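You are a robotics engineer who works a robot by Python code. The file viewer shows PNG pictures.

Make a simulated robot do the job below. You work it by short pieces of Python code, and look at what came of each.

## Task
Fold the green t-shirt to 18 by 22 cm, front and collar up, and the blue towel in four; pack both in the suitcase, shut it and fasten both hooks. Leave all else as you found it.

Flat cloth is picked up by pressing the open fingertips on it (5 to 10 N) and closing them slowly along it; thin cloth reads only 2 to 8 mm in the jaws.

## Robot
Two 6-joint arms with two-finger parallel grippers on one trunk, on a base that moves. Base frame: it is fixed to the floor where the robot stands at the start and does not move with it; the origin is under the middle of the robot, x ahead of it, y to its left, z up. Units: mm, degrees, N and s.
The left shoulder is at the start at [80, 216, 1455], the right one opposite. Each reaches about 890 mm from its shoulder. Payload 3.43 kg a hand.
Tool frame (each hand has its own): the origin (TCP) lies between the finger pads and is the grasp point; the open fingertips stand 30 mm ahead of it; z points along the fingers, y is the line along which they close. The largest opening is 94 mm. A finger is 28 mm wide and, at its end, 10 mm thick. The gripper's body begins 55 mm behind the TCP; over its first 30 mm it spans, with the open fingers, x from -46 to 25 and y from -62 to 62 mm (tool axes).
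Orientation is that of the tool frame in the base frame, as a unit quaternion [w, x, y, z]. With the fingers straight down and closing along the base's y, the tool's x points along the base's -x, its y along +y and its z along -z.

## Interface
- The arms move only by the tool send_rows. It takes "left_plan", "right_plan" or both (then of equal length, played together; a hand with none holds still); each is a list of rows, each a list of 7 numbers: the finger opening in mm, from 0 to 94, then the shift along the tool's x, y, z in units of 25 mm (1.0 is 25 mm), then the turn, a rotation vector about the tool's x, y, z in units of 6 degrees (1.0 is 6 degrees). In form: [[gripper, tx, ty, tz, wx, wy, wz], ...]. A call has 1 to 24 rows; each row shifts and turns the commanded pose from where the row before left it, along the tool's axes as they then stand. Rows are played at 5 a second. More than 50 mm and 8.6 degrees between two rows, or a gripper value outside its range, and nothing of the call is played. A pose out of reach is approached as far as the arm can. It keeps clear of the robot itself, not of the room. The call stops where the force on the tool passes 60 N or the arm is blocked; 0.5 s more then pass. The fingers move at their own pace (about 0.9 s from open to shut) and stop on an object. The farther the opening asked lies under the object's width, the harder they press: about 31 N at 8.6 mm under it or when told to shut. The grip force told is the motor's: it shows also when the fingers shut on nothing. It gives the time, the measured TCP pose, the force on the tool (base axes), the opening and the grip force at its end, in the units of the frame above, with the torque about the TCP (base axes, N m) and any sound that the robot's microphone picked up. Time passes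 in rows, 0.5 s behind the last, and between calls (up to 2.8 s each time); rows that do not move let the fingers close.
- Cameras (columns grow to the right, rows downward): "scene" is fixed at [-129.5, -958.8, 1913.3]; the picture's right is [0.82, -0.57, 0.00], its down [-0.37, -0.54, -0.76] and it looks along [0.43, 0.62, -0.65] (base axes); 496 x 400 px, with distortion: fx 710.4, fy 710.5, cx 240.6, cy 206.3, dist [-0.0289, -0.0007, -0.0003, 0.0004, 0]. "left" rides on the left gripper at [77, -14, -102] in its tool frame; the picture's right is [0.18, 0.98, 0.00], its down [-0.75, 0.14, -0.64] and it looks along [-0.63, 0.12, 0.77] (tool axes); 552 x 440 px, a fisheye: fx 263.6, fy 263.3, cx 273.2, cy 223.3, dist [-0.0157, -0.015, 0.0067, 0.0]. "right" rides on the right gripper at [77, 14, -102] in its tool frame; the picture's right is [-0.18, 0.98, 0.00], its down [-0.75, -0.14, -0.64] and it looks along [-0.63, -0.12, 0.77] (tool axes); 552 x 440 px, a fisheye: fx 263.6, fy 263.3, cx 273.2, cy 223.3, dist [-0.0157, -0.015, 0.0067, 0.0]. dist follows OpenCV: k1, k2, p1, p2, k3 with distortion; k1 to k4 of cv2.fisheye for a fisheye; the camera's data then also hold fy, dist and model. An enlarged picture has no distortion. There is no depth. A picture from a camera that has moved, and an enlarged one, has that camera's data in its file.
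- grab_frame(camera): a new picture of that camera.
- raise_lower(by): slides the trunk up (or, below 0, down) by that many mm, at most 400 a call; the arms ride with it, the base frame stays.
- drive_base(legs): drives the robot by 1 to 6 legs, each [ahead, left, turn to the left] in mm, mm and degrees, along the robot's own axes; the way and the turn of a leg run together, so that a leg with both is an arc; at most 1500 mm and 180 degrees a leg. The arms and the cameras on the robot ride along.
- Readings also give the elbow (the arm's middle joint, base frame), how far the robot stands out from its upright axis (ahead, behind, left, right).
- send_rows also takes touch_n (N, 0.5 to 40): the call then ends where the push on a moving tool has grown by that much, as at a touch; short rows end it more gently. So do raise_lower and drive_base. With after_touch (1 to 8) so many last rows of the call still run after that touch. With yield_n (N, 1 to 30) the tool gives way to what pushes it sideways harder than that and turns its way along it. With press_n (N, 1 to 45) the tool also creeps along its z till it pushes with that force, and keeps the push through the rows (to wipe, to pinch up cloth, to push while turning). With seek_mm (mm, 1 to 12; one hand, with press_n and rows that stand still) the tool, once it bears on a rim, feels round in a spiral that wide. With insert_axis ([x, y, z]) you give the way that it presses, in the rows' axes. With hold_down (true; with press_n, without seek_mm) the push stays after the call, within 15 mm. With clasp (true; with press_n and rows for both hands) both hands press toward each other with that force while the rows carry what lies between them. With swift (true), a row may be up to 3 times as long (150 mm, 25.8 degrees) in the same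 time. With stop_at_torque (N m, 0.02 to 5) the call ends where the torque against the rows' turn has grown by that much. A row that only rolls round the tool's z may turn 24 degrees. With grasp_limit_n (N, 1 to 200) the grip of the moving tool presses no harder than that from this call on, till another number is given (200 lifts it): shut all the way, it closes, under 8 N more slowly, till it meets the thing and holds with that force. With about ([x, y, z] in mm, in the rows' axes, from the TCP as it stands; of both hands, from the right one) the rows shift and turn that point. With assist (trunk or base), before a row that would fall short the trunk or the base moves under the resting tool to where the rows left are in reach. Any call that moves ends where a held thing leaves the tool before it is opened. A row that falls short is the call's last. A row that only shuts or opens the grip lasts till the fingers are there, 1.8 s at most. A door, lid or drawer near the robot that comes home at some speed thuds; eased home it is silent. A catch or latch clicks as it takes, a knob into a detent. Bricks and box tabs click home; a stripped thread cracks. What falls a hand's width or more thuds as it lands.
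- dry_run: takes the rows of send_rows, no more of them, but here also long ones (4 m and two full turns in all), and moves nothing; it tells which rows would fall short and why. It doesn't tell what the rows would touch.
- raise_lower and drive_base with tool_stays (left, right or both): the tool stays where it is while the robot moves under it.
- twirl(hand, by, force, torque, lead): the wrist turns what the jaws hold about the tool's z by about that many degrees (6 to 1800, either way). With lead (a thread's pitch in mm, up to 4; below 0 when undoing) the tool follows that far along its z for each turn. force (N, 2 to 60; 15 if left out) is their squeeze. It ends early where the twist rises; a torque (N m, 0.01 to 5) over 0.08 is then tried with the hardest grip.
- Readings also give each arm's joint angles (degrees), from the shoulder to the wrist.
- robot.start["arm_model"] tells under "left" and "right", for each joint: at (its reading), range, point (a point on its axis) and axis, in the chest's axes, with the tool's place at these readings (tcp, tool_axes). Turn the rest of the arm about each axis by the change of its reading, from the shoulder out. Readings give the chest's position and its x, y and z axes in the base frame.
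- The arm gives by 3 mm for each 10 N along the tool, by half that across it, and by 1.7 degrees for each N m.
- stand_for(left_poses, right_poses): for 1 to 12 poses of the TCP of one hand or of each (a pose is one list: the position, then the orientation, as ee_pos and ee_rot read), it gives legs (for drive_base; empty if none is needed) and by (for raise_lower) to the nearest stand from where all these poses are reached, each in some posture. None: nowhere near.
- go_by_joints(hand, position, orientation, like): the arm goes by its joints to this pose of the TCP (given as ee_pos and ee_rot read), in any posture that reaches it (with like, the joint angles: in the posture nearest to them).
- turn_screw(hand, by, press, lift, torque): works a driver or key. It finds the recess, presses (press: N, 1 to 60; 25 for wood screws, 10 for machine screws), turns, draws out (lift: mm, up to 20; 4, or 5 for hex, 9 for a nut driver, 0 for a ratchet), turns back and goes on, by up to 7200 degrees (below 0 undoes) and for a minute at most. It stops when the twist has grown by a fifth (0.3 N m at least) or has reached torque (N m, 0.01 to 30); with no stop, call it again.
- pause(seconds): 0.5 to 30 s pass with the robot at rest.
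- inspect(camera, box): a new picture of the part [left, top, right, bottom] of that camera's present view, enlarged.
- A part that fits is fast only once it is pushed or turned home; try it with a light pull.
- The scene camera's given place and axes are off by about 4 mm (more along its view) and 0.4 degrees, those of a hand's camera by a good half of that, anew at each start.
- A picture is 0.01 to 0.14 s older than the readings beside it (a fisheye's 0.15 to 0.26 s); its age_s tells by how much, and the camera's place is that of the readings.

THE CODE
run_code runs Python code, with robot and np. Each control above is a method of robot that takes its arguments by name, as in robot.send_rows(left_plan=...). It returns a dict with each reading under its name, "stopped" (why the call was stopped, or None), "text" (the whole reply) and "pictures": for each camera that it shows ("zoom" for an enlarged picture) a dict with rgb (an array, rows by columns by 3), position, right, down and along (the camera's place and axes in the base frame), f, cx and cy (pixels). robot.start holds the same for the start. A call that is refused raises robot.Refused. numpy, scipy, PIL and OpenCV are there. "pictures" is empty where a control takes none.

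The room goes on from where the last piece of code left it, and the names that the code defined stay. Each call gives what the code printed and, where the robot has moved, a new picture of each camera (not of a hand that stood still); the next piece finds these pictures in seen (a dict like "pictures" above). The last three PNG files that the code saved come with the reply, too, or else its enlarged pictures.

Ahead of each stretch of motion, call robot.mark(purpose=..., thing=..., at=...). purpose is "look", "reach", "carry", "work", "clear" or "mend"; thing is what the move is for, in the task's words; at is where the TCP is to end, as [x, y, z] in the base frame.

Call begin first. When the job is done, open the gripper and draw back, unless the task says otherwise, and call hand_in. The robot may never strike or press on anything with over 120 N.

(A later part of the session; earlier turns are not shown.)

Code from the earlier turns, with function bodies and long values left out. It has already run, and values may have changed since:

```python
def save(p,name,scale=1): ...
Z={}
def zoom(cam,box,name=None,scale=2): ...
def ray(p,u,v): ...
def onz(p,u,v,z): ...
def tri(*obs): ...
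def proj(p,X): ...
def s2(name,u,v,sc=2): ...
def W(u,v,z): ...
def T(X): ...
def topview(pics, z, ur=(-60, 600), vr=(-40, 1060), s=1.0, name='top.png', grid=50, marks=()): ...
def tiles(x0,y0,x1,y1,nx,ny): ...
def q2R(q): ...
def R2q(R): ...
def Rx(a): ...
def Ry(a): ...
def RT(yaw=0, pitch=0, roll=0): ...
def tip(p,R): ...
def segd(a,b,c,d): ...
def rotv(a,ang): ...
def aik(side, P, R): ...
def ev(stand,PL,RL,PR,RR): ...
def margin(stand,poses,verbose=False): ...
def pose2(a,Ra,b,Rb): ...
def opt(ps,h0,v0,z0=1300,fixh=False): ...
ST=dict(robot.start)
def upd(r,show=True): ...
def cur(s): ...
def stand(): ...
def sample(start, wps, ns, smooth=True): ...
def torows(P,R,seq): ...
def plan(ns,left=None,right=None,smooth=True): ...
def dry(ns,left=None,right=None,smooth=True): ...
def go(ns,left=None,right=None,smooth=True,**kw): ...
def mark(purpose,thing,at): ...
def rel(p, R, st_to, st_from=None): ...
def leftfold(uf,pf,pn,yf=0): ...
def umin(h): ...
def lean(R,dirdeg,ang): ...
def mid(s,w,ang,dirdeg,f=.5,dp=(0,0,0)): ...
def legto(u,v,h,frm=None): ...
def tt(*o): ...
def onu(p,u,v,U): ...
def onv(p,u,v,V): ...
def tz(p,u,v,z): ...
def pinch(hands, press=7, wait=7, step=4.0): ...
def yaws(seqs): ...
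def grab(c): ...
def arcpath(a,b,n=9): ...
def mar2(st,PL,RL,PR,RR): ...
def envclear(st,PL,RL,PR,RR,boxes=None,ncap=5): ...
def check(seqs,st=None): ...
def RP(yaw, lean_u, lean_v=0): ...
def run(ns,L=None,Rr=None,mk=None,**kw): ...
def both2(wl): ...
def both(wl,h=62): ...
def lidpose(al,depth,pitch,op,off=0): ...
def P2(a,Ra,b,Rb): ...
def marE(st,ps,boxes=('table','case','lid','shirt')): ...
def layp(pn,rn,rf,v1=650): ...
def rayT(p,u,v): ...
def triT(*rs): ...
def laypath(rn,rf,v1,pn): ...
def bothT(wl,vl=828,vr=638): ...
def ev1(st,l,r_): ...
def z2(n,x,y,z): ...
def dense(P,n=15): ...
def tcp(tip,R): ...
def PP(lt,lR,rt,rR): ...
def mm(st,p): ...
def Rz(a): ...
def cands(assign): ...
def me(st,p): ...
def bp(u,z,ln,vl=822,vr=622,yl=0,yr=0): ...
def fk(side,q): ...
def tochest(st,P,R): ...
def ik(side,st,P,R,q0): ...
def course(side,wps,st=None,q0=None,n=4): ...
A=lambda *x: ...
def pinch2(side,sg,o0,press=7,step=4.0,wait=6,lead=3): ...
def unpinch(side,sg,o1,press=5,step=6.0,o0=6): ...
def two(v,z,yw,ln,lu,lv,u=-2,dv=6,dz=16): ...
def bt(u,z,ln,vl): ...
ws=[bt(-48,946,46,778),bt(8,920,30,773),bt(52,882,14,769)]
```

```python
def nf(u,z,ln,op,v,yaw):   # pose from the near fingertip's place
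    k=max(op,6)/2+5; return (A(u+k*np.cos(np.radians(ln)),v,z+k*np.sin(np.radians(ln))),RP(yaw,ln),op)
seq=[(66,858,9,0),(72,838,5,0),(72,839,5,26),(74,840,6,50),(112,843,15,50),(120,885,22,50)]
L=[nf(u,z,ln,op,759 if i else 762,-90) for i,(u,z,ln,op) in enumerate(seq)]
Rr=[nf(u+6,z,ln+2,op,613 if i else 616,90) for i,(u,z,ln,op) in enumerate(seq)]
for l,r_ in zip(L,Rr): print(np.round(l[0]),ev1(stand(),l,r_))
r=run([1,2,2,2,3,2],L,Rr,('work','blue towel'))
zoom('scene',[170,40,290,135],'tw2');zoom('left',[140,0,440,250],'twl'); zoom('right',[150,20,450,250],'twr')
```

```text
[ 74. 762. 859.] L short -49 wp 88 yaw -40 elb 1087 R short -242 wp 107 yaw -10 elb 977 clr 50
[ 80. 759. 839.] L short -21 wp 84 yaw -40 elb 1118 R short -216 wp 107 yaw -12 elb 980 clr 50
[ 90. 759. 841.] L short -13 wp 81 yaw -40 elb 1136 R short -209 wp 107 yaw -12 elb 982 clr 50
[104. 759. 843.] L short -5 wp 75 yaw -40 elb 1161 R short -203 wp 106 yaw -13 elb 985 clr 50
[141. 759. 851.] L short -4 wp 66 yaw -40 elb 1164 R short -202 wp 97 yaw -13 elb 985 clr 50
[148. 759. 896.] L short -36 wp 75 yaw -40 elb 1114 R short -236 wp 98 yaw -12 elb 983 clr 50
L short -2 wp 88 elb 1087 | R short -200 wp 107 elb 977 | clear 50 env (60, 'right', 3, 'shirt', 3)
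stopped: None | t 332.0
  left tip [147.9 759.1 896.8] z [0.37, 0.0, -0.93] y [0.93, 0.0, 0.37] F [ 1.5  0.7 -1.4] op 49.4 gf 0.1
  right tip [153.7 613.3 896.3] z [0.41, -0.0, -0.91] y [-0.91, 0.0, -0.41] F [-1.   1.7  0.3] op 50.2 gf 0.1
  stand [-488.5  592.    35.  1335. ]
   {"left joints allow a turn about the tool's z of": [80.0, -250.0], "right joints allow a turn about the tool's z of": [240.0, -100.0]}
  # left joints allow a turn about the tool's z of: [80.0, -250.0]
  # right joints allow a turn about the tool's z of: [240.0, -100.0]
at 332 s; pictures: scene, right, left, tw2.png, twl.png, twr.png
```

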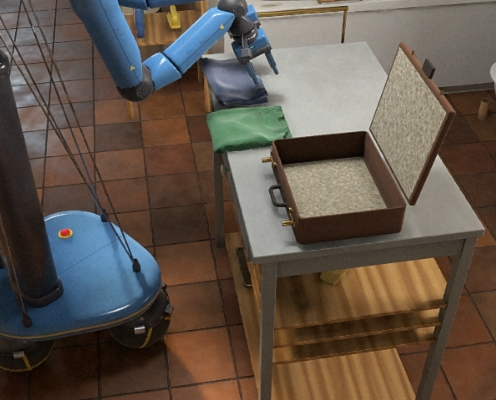

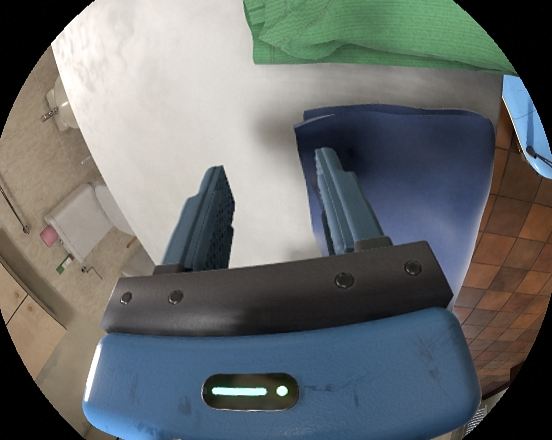

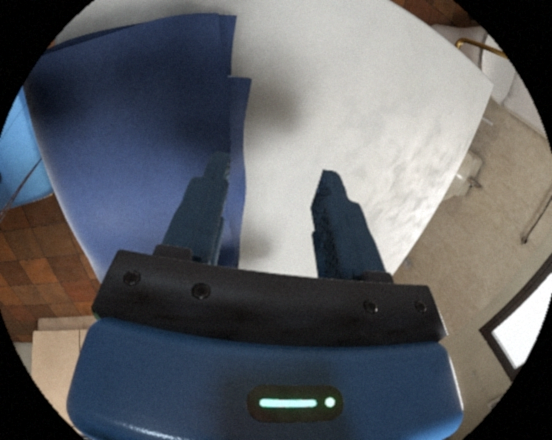

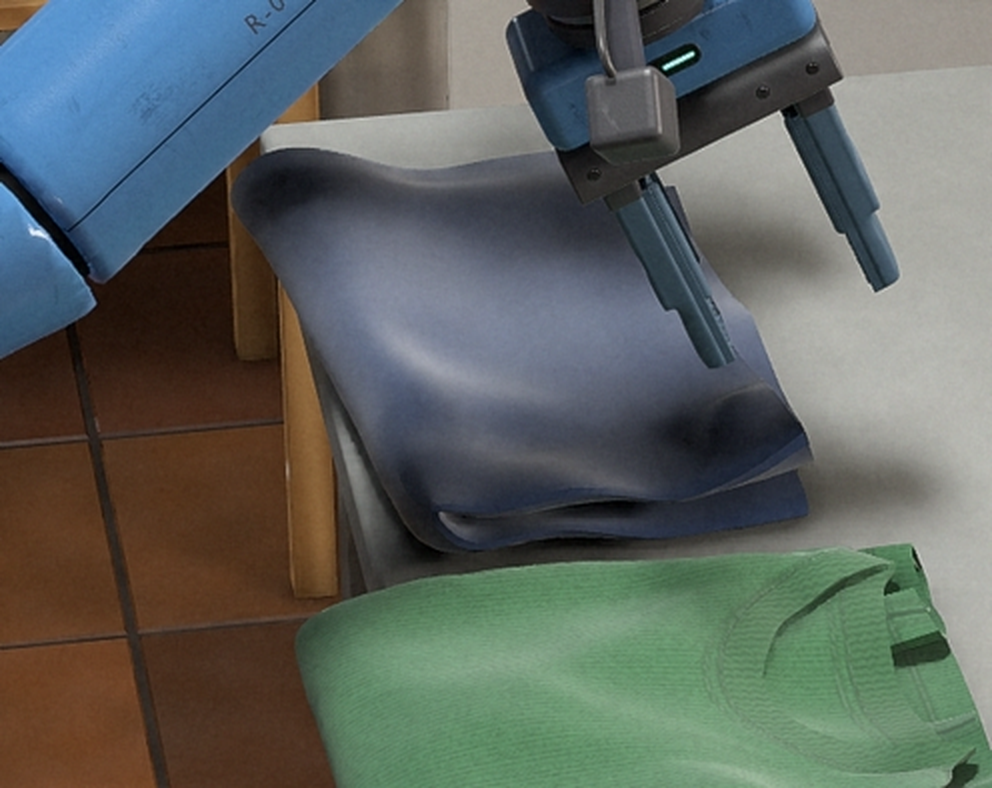

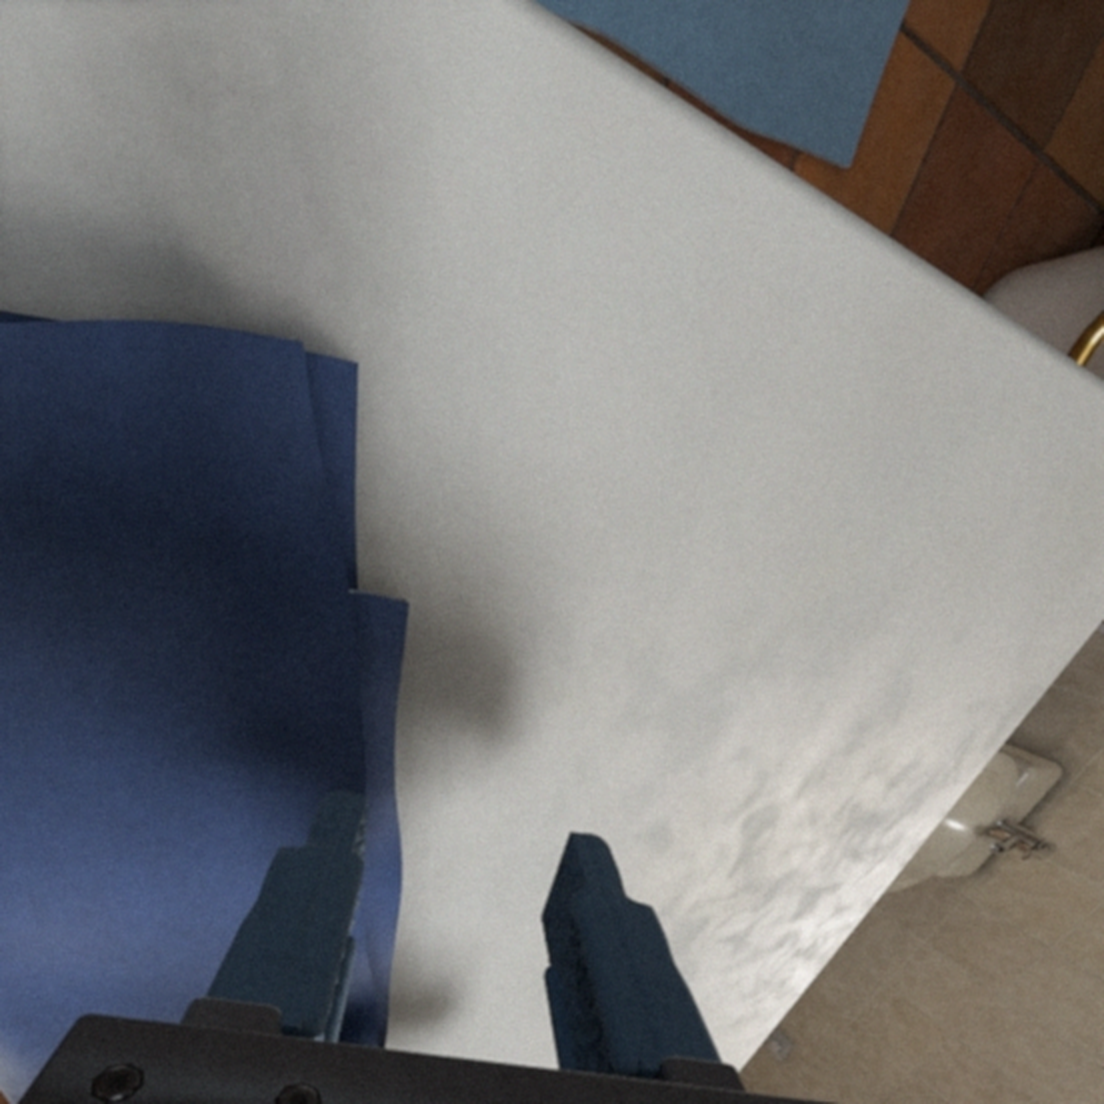

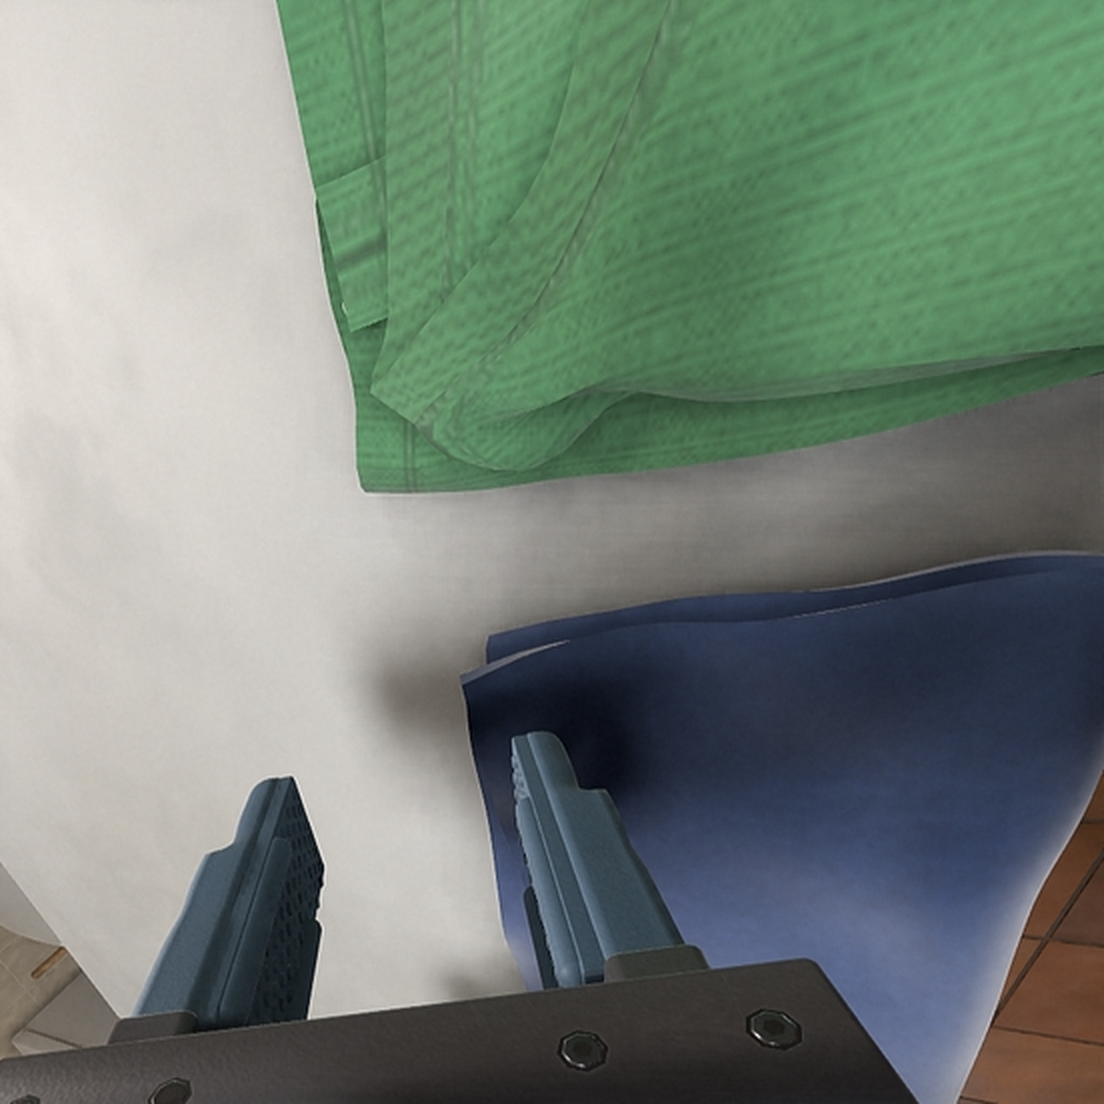

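```python
zoom('left',[0,0,300,280],'c1'); zoom('right',[260,60,552,330],'c3')
topview([Z['c1']],836,ur=(-80,220),vr=(540,900),s=2.0,name='/tmp/tvl.png',grid=25)
topview([Z['c3']],836,ur=(-80,220),vr=(540,900),s=2.0,name='/tmp/tvr.png',grid=25)
topview([Z['tw2']],836,ur=(-80,220),vr=(540,900),s=2.0,name='/tmp/tv.png',grid=25)
print(z2('twl',357,363,825),z2('twl',302,341,836),z2('twl',407,602,832),z2('twr',462,678,840),z2('twr',488,636,828))
```

```text
[130.2 852.  825. ] [115.5 851.7 836. ] [146.6 805.7 832. ] [158.3 601.  840. ] [153.1 593.1 828. ]
at 332 s; pictures: tvl.png, tvr.png, tv.png
```

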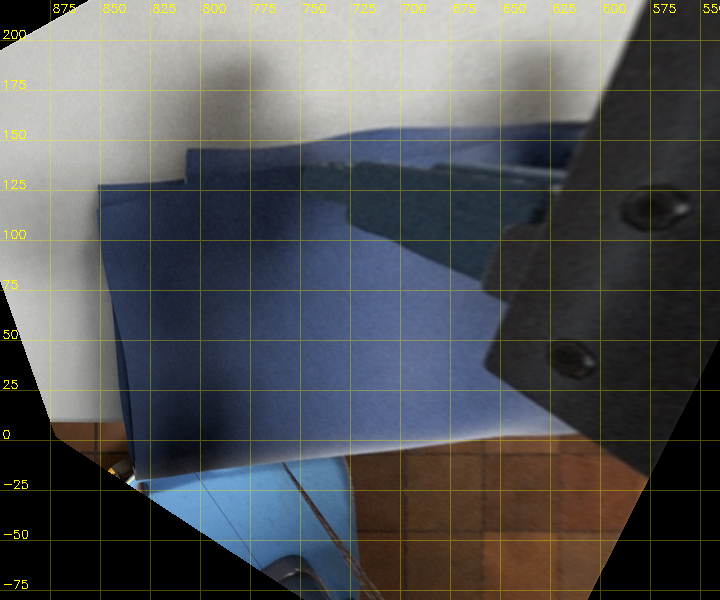

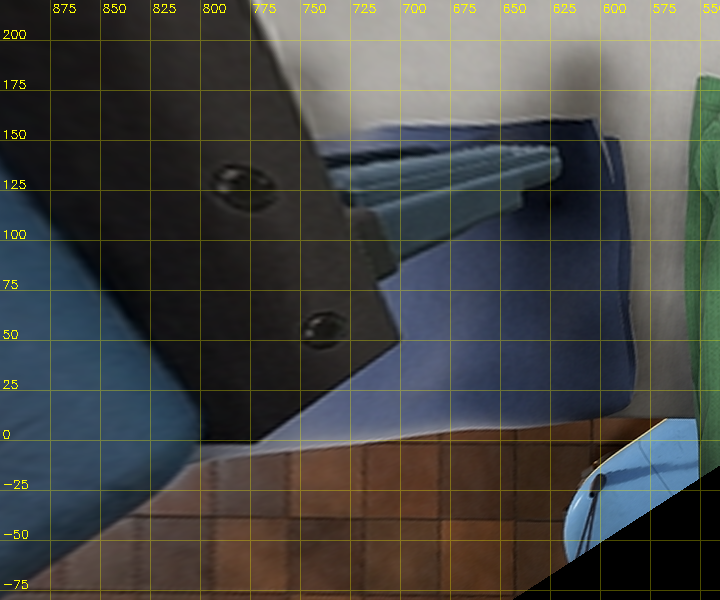

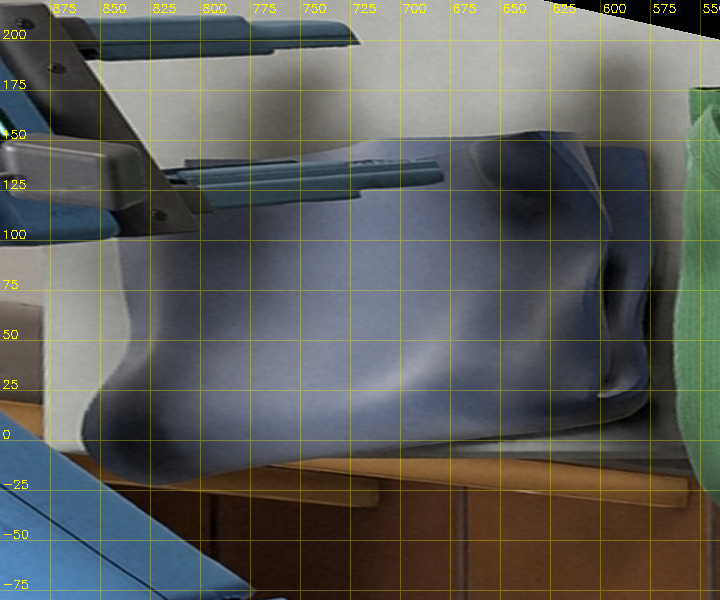

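```python
L=[nf(72,868,14,50,768,-90),nf(63,836,12,50,770,-90),nf(42,836,12,50,770,-90),nf(36,875,18,54,772,-90),(A(-35,774,900),RP(-90,48),70),(A(-68,775,836),RP(-90,72),76)]
Rr=[nf(95,868,16,50,618,90),nf(86,837,14,50,620,90),nf(44,837,14,50,620,90),nf(36,878,22,54,620,90),(A(-35,620,900),RP(90,52),70),(A(-68,620,836),RP(90,72),76)]
for l,r_ in zip(L,Rr): print(np.round(l[0]),ev1(stand(),l,r_), round(me(stand(),PP(l[0],l[1],r_[0],r_[1]))))
r=run([2,2,3,2,4,4],L,Rr,('work','blue towel'))
zoom('scene',[170,40,290,135],'tw2');zoom('left',[170,40,370,240],'twl'); zoom('right',[170,40,370,240],'twr')
```

```text
[101. 768. 875.] L short -47 wp 84 yaw -39 elb 1094 R short -229 wp 104 yaw -11 elb 983 clr 55 37
[ 92. 770. 842.] L short -36 wp 81 yaw -39 elb 1094 R short -213 wp 100 yaw -11 elb 981 clr 55 28
[ 71. 770. 842.] L short -55 wp 85 yaw -39 elb 1071 R short -244 wp 102 yaw -8 elb 974 clr 54 44
[ 66. 772. 885.] L short -96 wp 89 yaw -39 elb 1051 R short -292 wp 102 yaw -5 elb 972 clr 56 43
[-35. 774. 900.] L short -245 wp 64 yaw -42 elb 972 R short -344 wp 80 yaw 28 elb 998 clr 58 48
[-68. 775. 836.] L short -186 wp 15 yaw -44 elb 975 R short -229 wp 84 yaw 52 elb 1002 clr 59 15
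L short -36 wp 89 elb 971 | R short -213 wp 104 elb 971 | clear 52 env (63, 'right', 3, 'shirt', 4)
stopped: None | t 335.9
  left tip [-67.8 776.1 835.7] z [0.95, -0.0, -0.31] y [0.31, 0.0, 0.95] F [3.8 3.4 2.7] op 75.6 gf 0.1
  right tip [-67.8 619.8 836.2] z [0.95, 0.0, -0.31] y [-0.31, -0.01, -0.95] F [-0.3  2.4  3.2] op 76.1 gf 0.0
  stand [-488.5  592.    35.  1335. ]
   {"left joints allow a turn about the tool's z of": [110.0, -230.0], "right joints allow a turn about the tool's z of": [160.0, -180.0]}
  # left joints allow a turn about the tool's z of: [110.0, -230.0]
  # right joints allow a turn about the tool's z of: [160.0, -180.0]
at 336 s; pictures: scene, right, left, tw2.png, twl.png, twr.png
```

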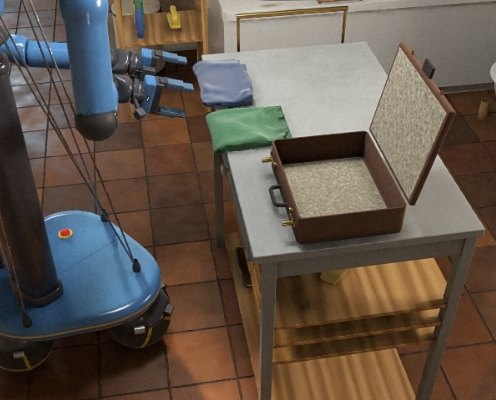

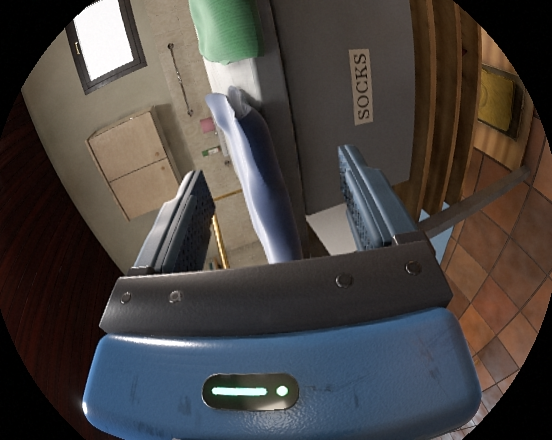

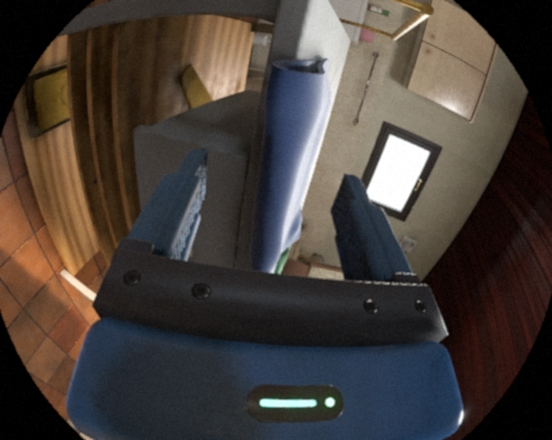

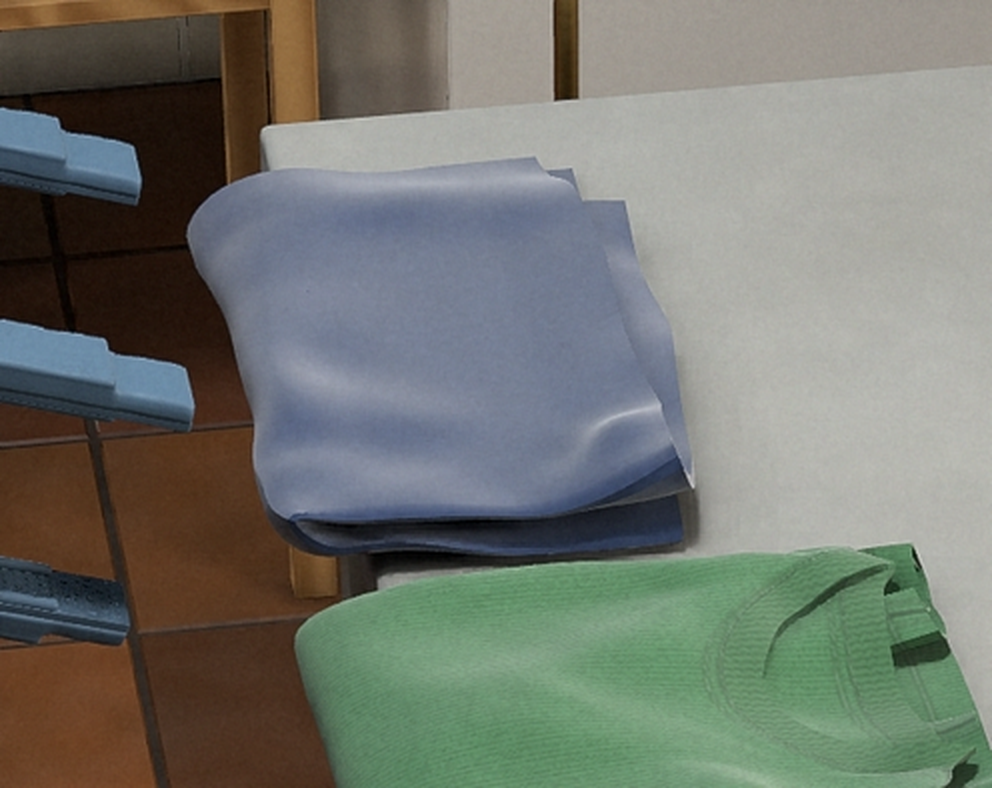

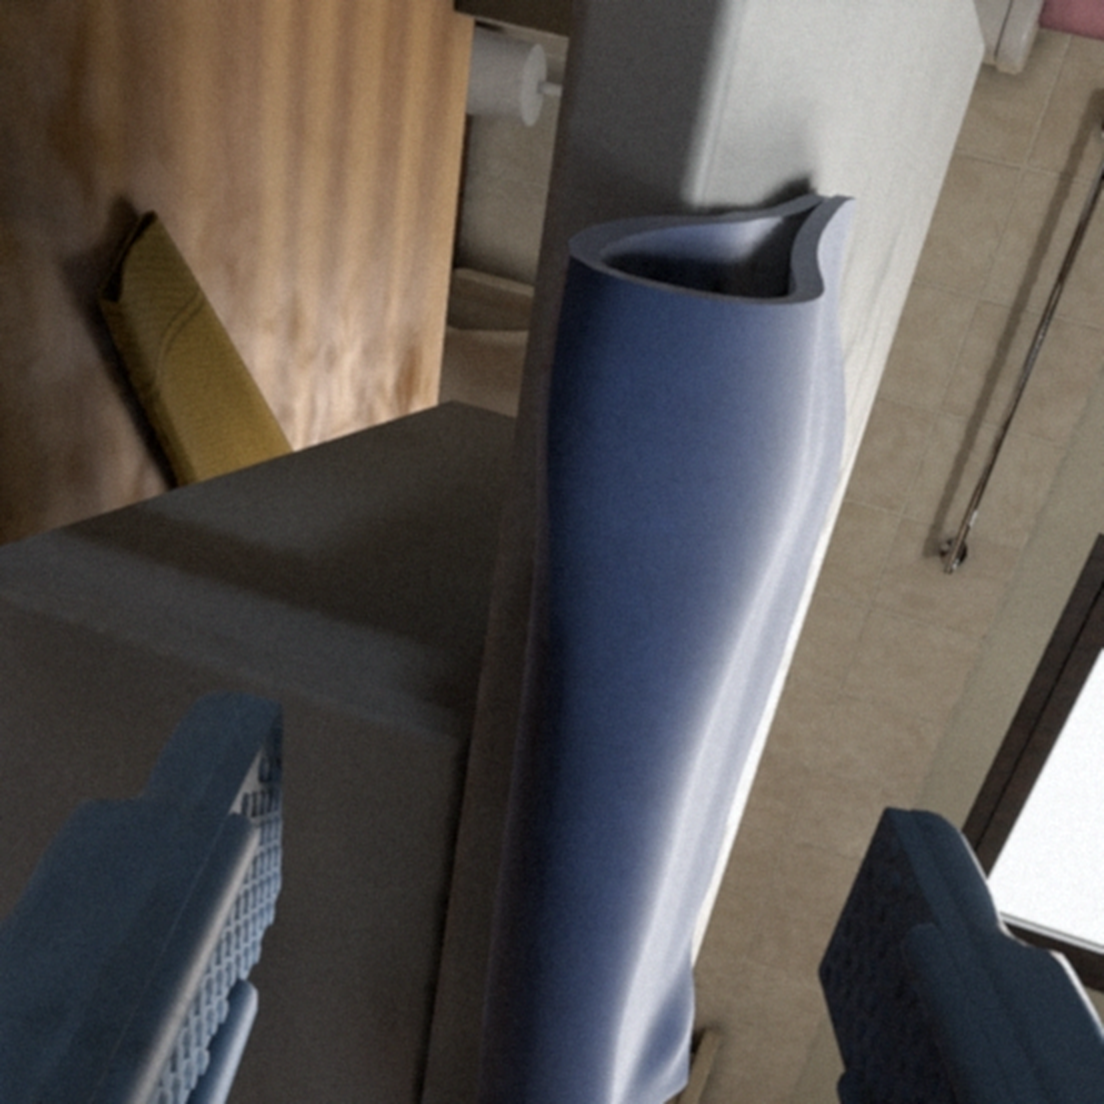

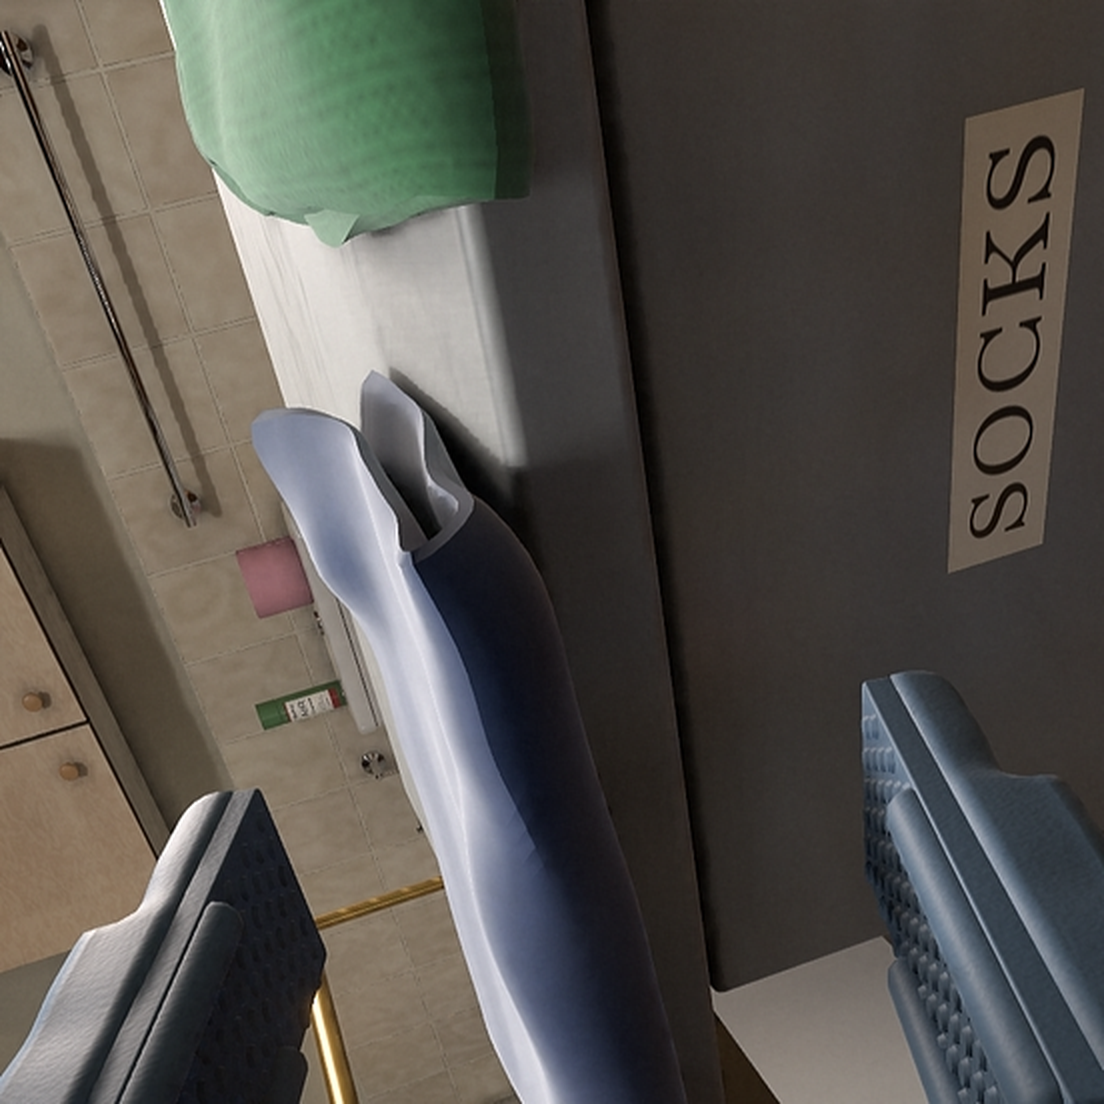

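```python
topview([Z['tw2']],833,ur=(-80,220),vr=(540,900),s=2.4,name='/tmp/tv.png',grid=25)
print(z2('tw2',535,157,834),z2('tw2',572,170,825),z2('tw2',625,201,832),z2('tw2',693,487,838),z2('tw2',682,538,826))
print(tt(s2('twl',572,245),s2('tw2',188,238)),tt(s2('twr',450,535),s2('tw2',290,530)))
```

```text
[ 93.7 840.8 834. ] [108.3 844.8 825. ] [121.7 806.3 832. ] [109.2 599.1 838. ] [103.3 586.7 826. ]
(array([-37.7, 838.2, 813.5]), [0.2, 0.2]) (array([-30.5, 589.6, 838.3]), [2.7, 2.7])
at 336 s; pictures: tv.png
```

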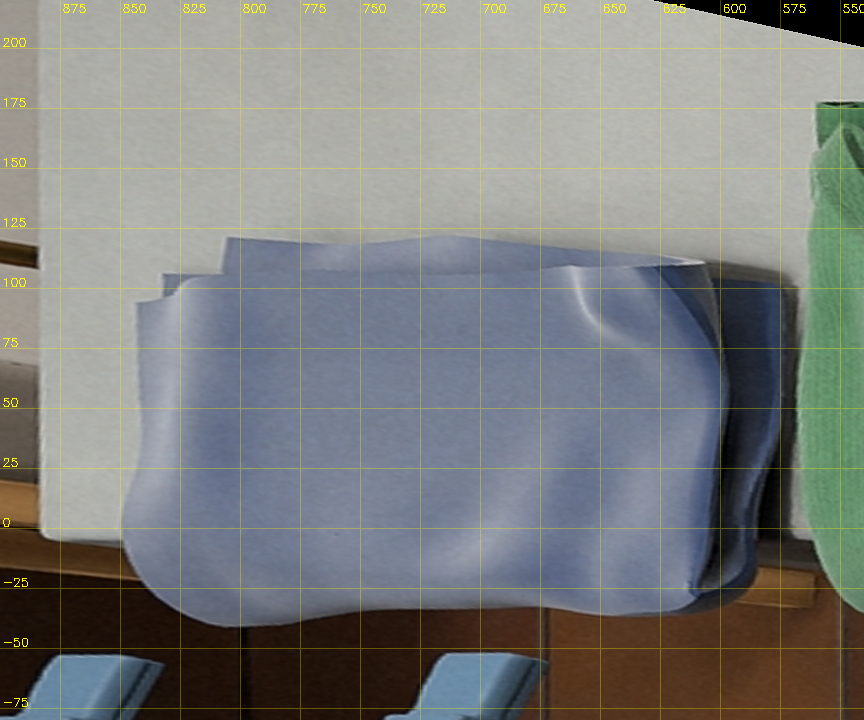

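```python
def tw(u,z,ln): return PP((u,214,z),RP(-90,ln),(u,54,z),RP(90,ln))
Tset=[[tw(285,950,l) for l in (25,35,45)],[tw(205,845,l) for l in (8,14)]]
def park(st,side):
    k=1 if side=='left' else -1
    Rh=Rz(st[2]); return A(st[0],st[1],0)+Rh@A(470,k*300,1080), Rh@RP(-k*90,50)
def one(st,side,tip,R):
    o='right' if side=='left' else 'left'; p,Ro_=park(st,o)
    return PP(tip,R,p,Ro_) if side=='left' else PP(p,Ro_,tip,R)
def shirtsets(st,side):
    k=1 if side=='left' else -1
    g=[one(st,side,(-3,469,832),Rz(y)@RP(-k*90,74)) for y in (0,)]
    p1=[one(st,side,(222,152+k*88,1015),RT(0,pt,k*rl)) for pt in (0,) for rl in (20,40)]
    p2=[one(st,side,(222,152-k*70,870),RT(0,pt,k*rl)) for pt in (0,) for rl in (0,10)]
    return [g,p1,p2]
res=[]
for h in range(-40,21,10):
    for u in range(-560,-299,20):
        for v in range(40,461,30):
            for zt in (1260,1335):
                st=(u,v,h,zt)
                if u>umin(abs(h))-25: continue
                a=[round(max(me(st,p) for p in c)) for c in Tset]
                b=[round(max(mm(st,p) for p in c)) for c in shirtsets(st,'left')]
                res.append((st,a,b))
for nm,key in (('all',lambda t:min(t[1]+t[2])),('towel+grip',lambda t:min(t[1]+t[2][:1])),('towel+place',lambda t:min(t[1]+t[2][1:])),('grip+place',lambda t:min(t[2]))):
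    res.sort(key=lambda t:-key(t)); print(nm); [print('  ',x) for x in res[:4]]
```

```text
all
   ((-480, 280, -30, 1335), [2, -40], [-41, -41, -41])
   ((-480, 310, -30, 1335), [1, -41], [-41, -41, -41])
   ((-460, 340, -30, 1335), [18, -24], [-41, -41, -41])
   ((-460, 370, -30, 1335), [15, -28], [-41, -41, -41])
towel+grip
   ((-480, 280, -30, 1335), [2, -40], [-41, -41, -41])
   ((-480, 310, -30, 1335), [1, -41], [-41, -41, -41])
   ((-460, 340, -30, 1335), [18, -24], [-41, -41, -41])
   ((-460, 370, -30, 1335), [15, -28], [-41, -41, -41])
towel+place
   ((-480, 280, -30, 1335), [2, -40], [-41, -41, -41])
   ((-480, 310, -30, 1335), [1, -41], [-41, -41, -41])
   ((-460, 340, -30, 1335), [18, -24], [-41, -41, -41])
   ((-460, 370, -30, 1335), [15, -28], [-41, -41, -41])
grip+place
   ((-480, 280, -30, 1335), [2, -40], [-41, -41, -41])
   ((-480, 310, -30, 1335), [1, -41], [-41, -41, -41])
   ((-460, 340, -30, 1335), [18, -24], [-41, -41, -41])
   ((-460, 370, -30, 1335), [15, -28], [-41, -41, -41])
at 336 s; pictures: none, as the robot has not moved
```

```python
def park(st,side):
    k=1 if side=='left' else -1
    Rh=Rz(st[2]); return A(st[0],st[1],0)+Rh@A(560,k*260,st[3]-340), Rh@RP(-k*90,60)
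st=(-480,150,0,1335); print(mm(st,PP(*park(st,'left'),*park(st,'right'))))
res=[]
for h in range(-40,21,10):
    for u in range(-560,-299,20):
        for v in range(40,491,30):
            for zt in (1260,1335):
                st=(u,v,h,zt)
                if u>umin(abs(h))-25: continue
                a=[round(max(me(st,p) for p in c)) for c in Tset]
                b=[round(max(mm(st,p) for p in c)) for c in shirtsets(st,'left')]
                res.append((st,a,b))
for nm,key in (('all',lambda t:min(t[1]+t[2])),('towel',lambda t:min(t[1])),('towel+grip',lambda t:min(t[1]+t[2][:1])),('towel+place',lambda t:min(t[1]+t[2][1:])),('grip+place',lambda t:min(t[2]))):
    res.sort(key=lambda t:-key(t)); print(nm); [print('  ',x) for x in res[:4]]
```

```text
67.88006276446453
all
   ((-460, 40, 0, 1335), [54, 43], [68, 4, 8])
   ((-420, 40, 10, 1335), [54, 54], [68, 2, 7])
   ((-460, 70, 0, 1335), [54, 53], [68, 3, 0])
   ((-420, 70, 10, 1335), [54, 54], [68, 2, -2])
towel
   ((-420, 40, 10, 1335), [54, 54], [68, 2, 7])
   ((-420, 70, 10, 1335), [54, 54], [68, 2, -2])
   ((-380, 40, 20, 1335), [54, 54], [68, 2, -5])
   ((-480, 100, 0, 1260), [54, 54], [68, -6, -6])
towel+grip
   ((-420, 40, 10, 1335), [54, 54], [68, 2, 7])
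   ((-420, 70, 10, 1335), [54, 54], [68, 2, -2])
   ((-380, 40, 20, 1335), [54, 54], [68, 2, -5])
   ((-480, 100, 0, 1260), [54, 54], [68, -6, -6])
towel+place
   ((-460, 40, 0, 1335), [54, 43], [68, 4, 8])
   ((-420, 40, 10, 1335), [54, 54], [68, 2, 7])
   ((-460, 70, 0, 1335), [54, 53], [68, 3, 0])
   ((-420, 70, 10, 1335), [54, 54], [68, 2, -2])
grip+place
   ((-560, 40, -30, 1335), [-112, -151], [68, 12, 20])
   ((-540, 40, -20, 1335), [-59, -99], [68, 14, 8])
   ((-560, 70, -30, 1335), [-103, -143], [68, 8, 15])
   ((-500, 40, -10, 1335), [13, -27], [68, 7, 9])
at 336 s; pictures: none, as the robot has not moved
```

```python
lidw=[(0,91,80,22),(24,91,66,22),(48,90,52,22),(72,89,38,22),(101,85.5,25,32)]
for w in lidw:
    p=lidpose(*w); print(w,np.round(p[0]),np.round(p[1][:,2],2),np.round(p[1][:,0],2))
def lidset(st,side):
    out=[]
    for w in lidw:
        p=lidpose(*w); out.append(one(st,side,p[0],RP(90 if side=='right' else -90,w[2])))
    return out
res=[]
for h in range(-20,21,10):
    for u in range(-540,-379,20):
        for v in range(-20,221,30):
            for zt in (1300,1335,1380,1420):
                st=(u,v,h,zt)
                a=[round(max(me(st,p) for p in c)) for c in Tset]
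                if min(a)<5: continue
                b=[round(max(mm(st,p) for p in c)) for c in shirtsets(st,'left')]
                if min(b)<0: continue
                c=max((min(round(mm(st,p)) for p in lidset(st,s)),s) for s in ('left','right'))
                res.append((st,a,b,c))
res.sort(key=lambda t:-min(t[1]+t[2])); [print('  ',x) for x in res[:6]]
res.sort(key=lambda t:-min(t[1]+t[2]+[t[3][0]])); [print('  ',x) for x in res[:6]]
```

```text
(0, 91, 80, 22) [ 91. 152. 912.] [ 1.   0.  -0.2] [-0. -1. -0.]
(24, 91, 66, 22) [ 116.  152. 1014.] [ 0.9  0.  -0.4] [-0. -1. -0.]
(48, 90, 52, 22) [ 179.  152. 1097.] [ 0.8  0.  -0.6] [-0. -1. -0.]
(72, 89, 38, 22) [ 270.  152. 1147.] [ 0.6  0.  -0.8] [-0. -1. -0.]
(101, 85.5, 25, 32) [ 397.  152. 1154.] [ 0.4  0.  -0.9] [-0. -1. -0.]
   ((-380, -20, 10, 1420), [54, 54], [68, 22, 21], (35, 'left'))
   ((-420, 10, 0, 1420), [54, 23], [68, 20, 16], (32, 'left'))
   ((-440, -20, 0, 1380), [54, 15], [68, 17, 22], (16, 'left'))
   ((-400, -20, 0, 1420), [54, 25], [68, 15, 39], (52, 'left'))
   ((-380, 10, 10, 1420), [54, 54], [68, 18, 15], (32, 'left'))
   ((-400, -20, 10, 1380), [54, 54], [68, 14, 21], (17, 'left'))
   ((-380, -20, 10, 1420), [54, 54], [68, 22, 21], (35, 'left'))
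   ((-420, 10, 0, 1420), [54, 23], [68, 20, 16], (32, 'left'))
   ((-440, -20, 0, 1380), [54, 15], [68, 17, 22], (16, 'left'))
   ((-400, -20, 0, 1420), [54, 25], [68, 15, 39], (52, 'left'))
   ((-380, 10, 10, 1420), [54, 54], [68, 18, 15], (32, 'left'))
   ((-400, -20, 10, 1380), [54, 54], [68, 14, 21], (17, 'left'))
at 336 s; pictures: none, as the robot has not moved
```

```python
p=grab('scene')
for a,b in [(0,399),(250,399),(495,399),(0,200)]: print((a,b),np.round(tz(p,a,b,0)))
print('scene cam',np.round(T(p['position'])),'start',np.round(T(np.array([0,0,0.]))))
zoom('right',[330,0,552,220],'c3')
pl=grab('left'); pr=grab('right')
topview([p],0,ur=(-1100,300),vr=(-700,1000),s=0.5,name='/tmp/tv.png',grid=100)
topview([Z['c3']],0,ur=(-1100,300),vr=(-700,1000),s=0.5,name='/tmp/tvr.png',grid=100)
```

```text
(0, 399) [-747.  314.    0.]
(250, 399) [ 32. 185.  -0.]
(495, 399) [793.  54.   0.]
(0, 200) [-831. 1315.    0.]
scene cam [ -213. -1089.  1913.] start [-501. -165.    0.]
at 336 s; pictures: c3.png, tv.png, tvr.png
```

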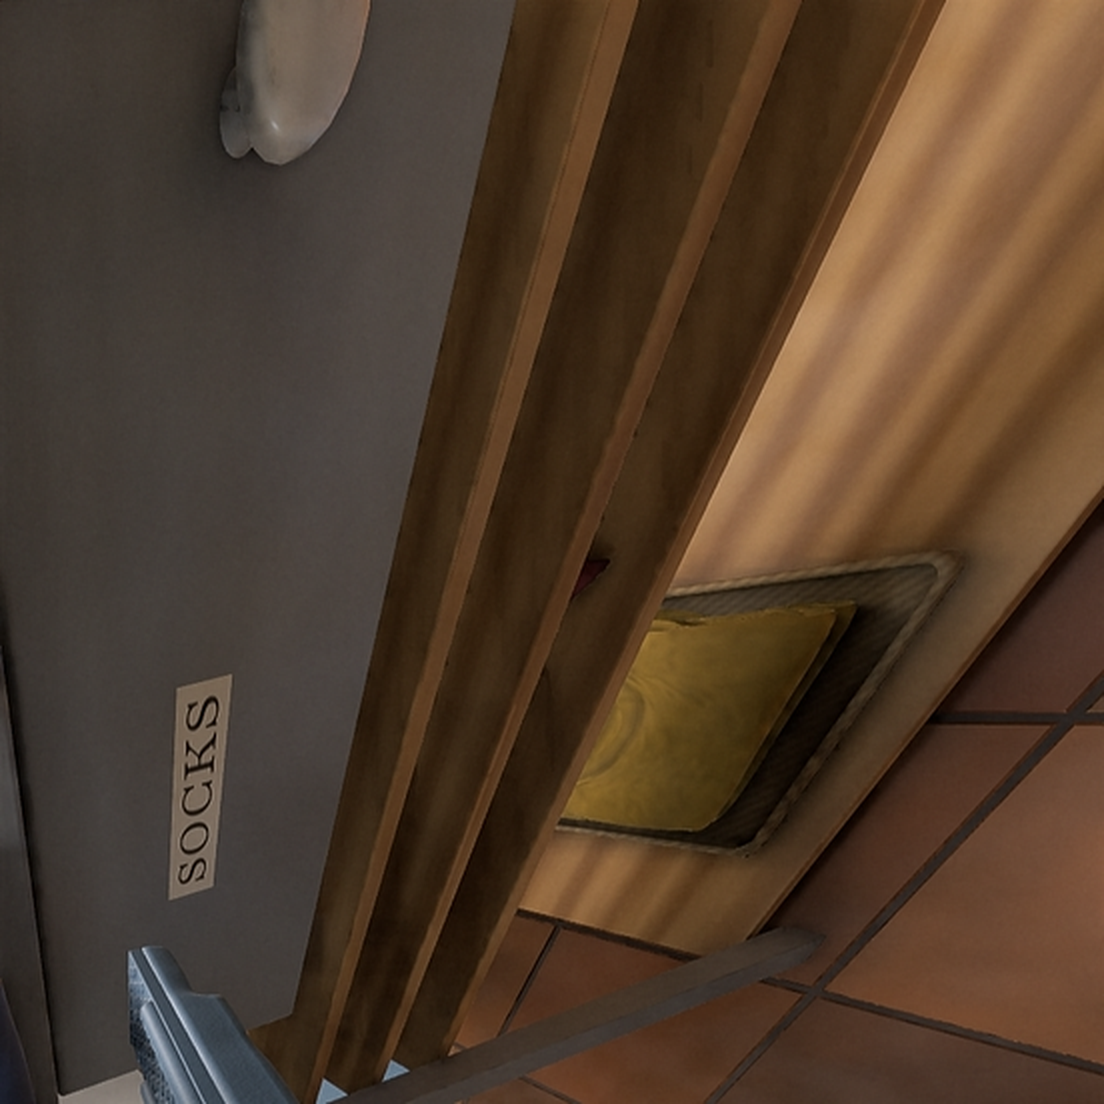

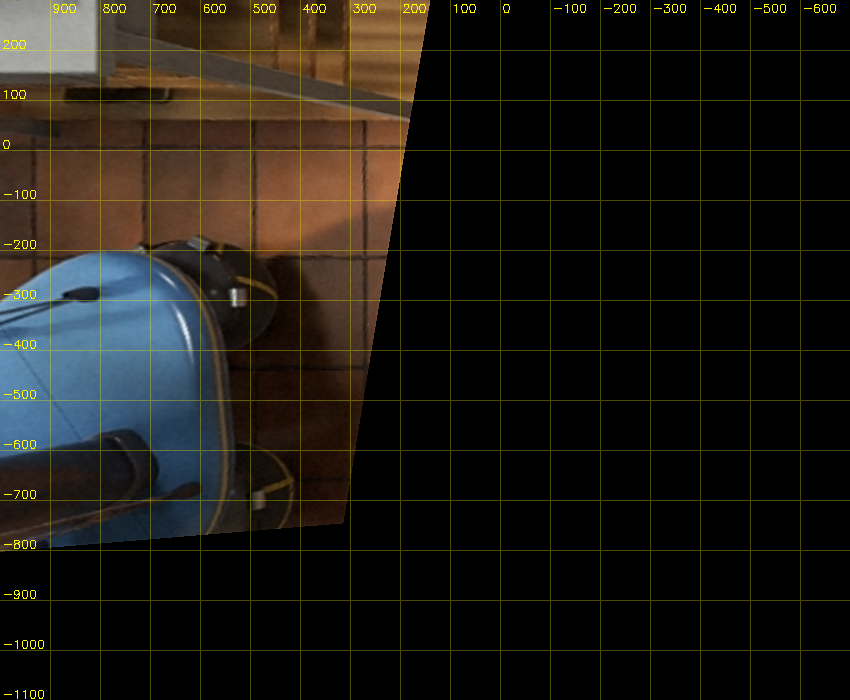

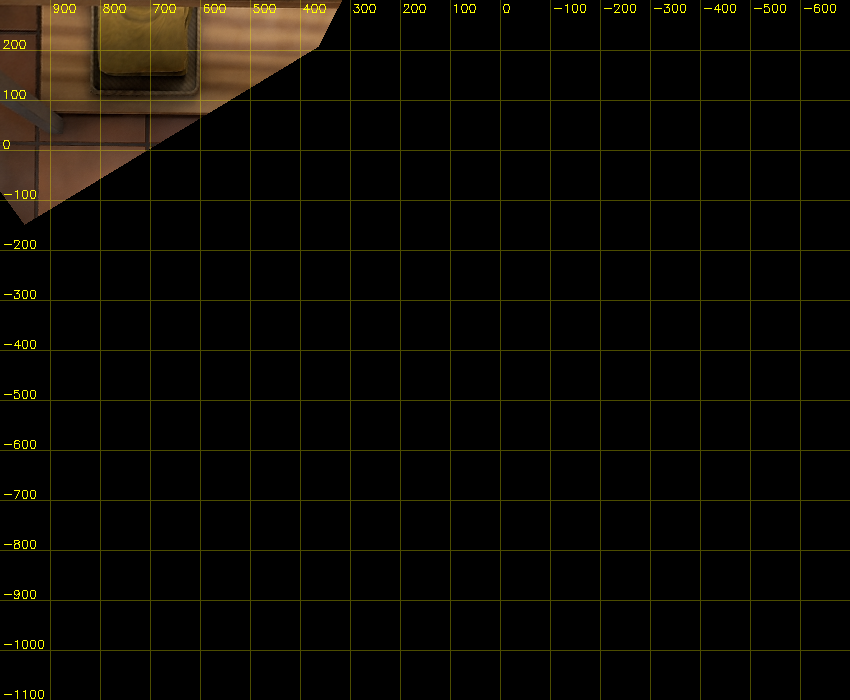

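```python
def b2(u,z,ln,op,vl=778,vr=618): return (A(u,vl,z),RP(-90,ln),op),(A(u,vr,z),RP(90,ln),op)
ws=[b2(-30,829,74,76),b2(-4,828,74,76),b2(-3,829,74,0),b2(-3,829,74,0)]
r=run([1,2,1,5],[w[0] for w in ws],[w[1] for w in ws],('reach','blue towel'))
print(ST['left_opening'],ST['right_opening'])
if min(ST['left_opening'],ST['right_opening'])>9:
    ws=[b2(20,880,68,0),b2(75,945,58,0),b2(150,985,50,0)]
    r=run([2,2,3],[w[0] for w in ws],[w[1] for w in ws],('carry','blue towel'))
zoom('scene',[190,10,330,125],'tw2');zoom('left',[100,20,360,260],'twl')
```

```text
L short -139 wp 11 elb 971 | R short -210 wp 72 elb 995 | clear 64 env (50, 'right', 2, 'shirt', 3)
stopped: None | t 338.3
  left tip [ -3.  778.  829.4] z [0.96, 0.0, -0.27] y [0.27, -0.0, 0.96] F [3.7 1.5 1. ] op 15.6 gf 28.0
  right tip [ -3.1 617.7 830.5] z [0.96, -0.0, -0.27] y [-0.27, 0.01, -0.96] F [0.  1.7 4.8] op 10.8 gf 31.5
  stand [-488.5  592.    35.  1335. ]
   {'left_mean force': [3.82, 0.65, 1.62], 'right_mean force': [0.73, 1.63, 4.06], "left joints allow a turn about the tool's z of": [120.0, -230.0], "right joints allow a turn about the tool's z of": [160.0, -170.0]}
  # left_mean force: [3.82, 0.65, 1.62]
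  # right_mean force: [0.73, 1.63, 4.06]
  # left joints allow a turn about the tool's z of: [120.0, -230.0]
  # right joints allow a turn about the tool's z of: [160.0, -170.0]
15.6 10.8
L short -129 wp 64 elb 971 | R short -242 wp 82 elb 971 | clear 64 env (48, 'right', 2, 'shirt', 1)
stopped: None | t 340.9
  left tip [152.  778.  982.1] z [0.76, -0.0, -0.65] y [0.65, 0.0, 0.76] F [2.5 2.3 0.4] op 15.6 gf 27.5
  right tip [150.9 618.9 982.2] z [0.76, -0.0, -0.65] y [-0.65, -0.0, -0.76] F [-0.   1.5  2. ] op 10.1 gf 30.6
  stand [-488.4  592.1   35.  1335. ]
   {"left joints allow a turn about the tool's z of": [80.0, -250.0], "right joints allow a turn about the tool's z of": [230.0, -100.0]}
  # left joints allow a turn about the tool's z of: [80.0, -250.0]
  # right joints allow a turn about the tool's z of: [230.0, -100.0]
at 341 s; pictures: scene, right, left, tw2.png, twl.png
```

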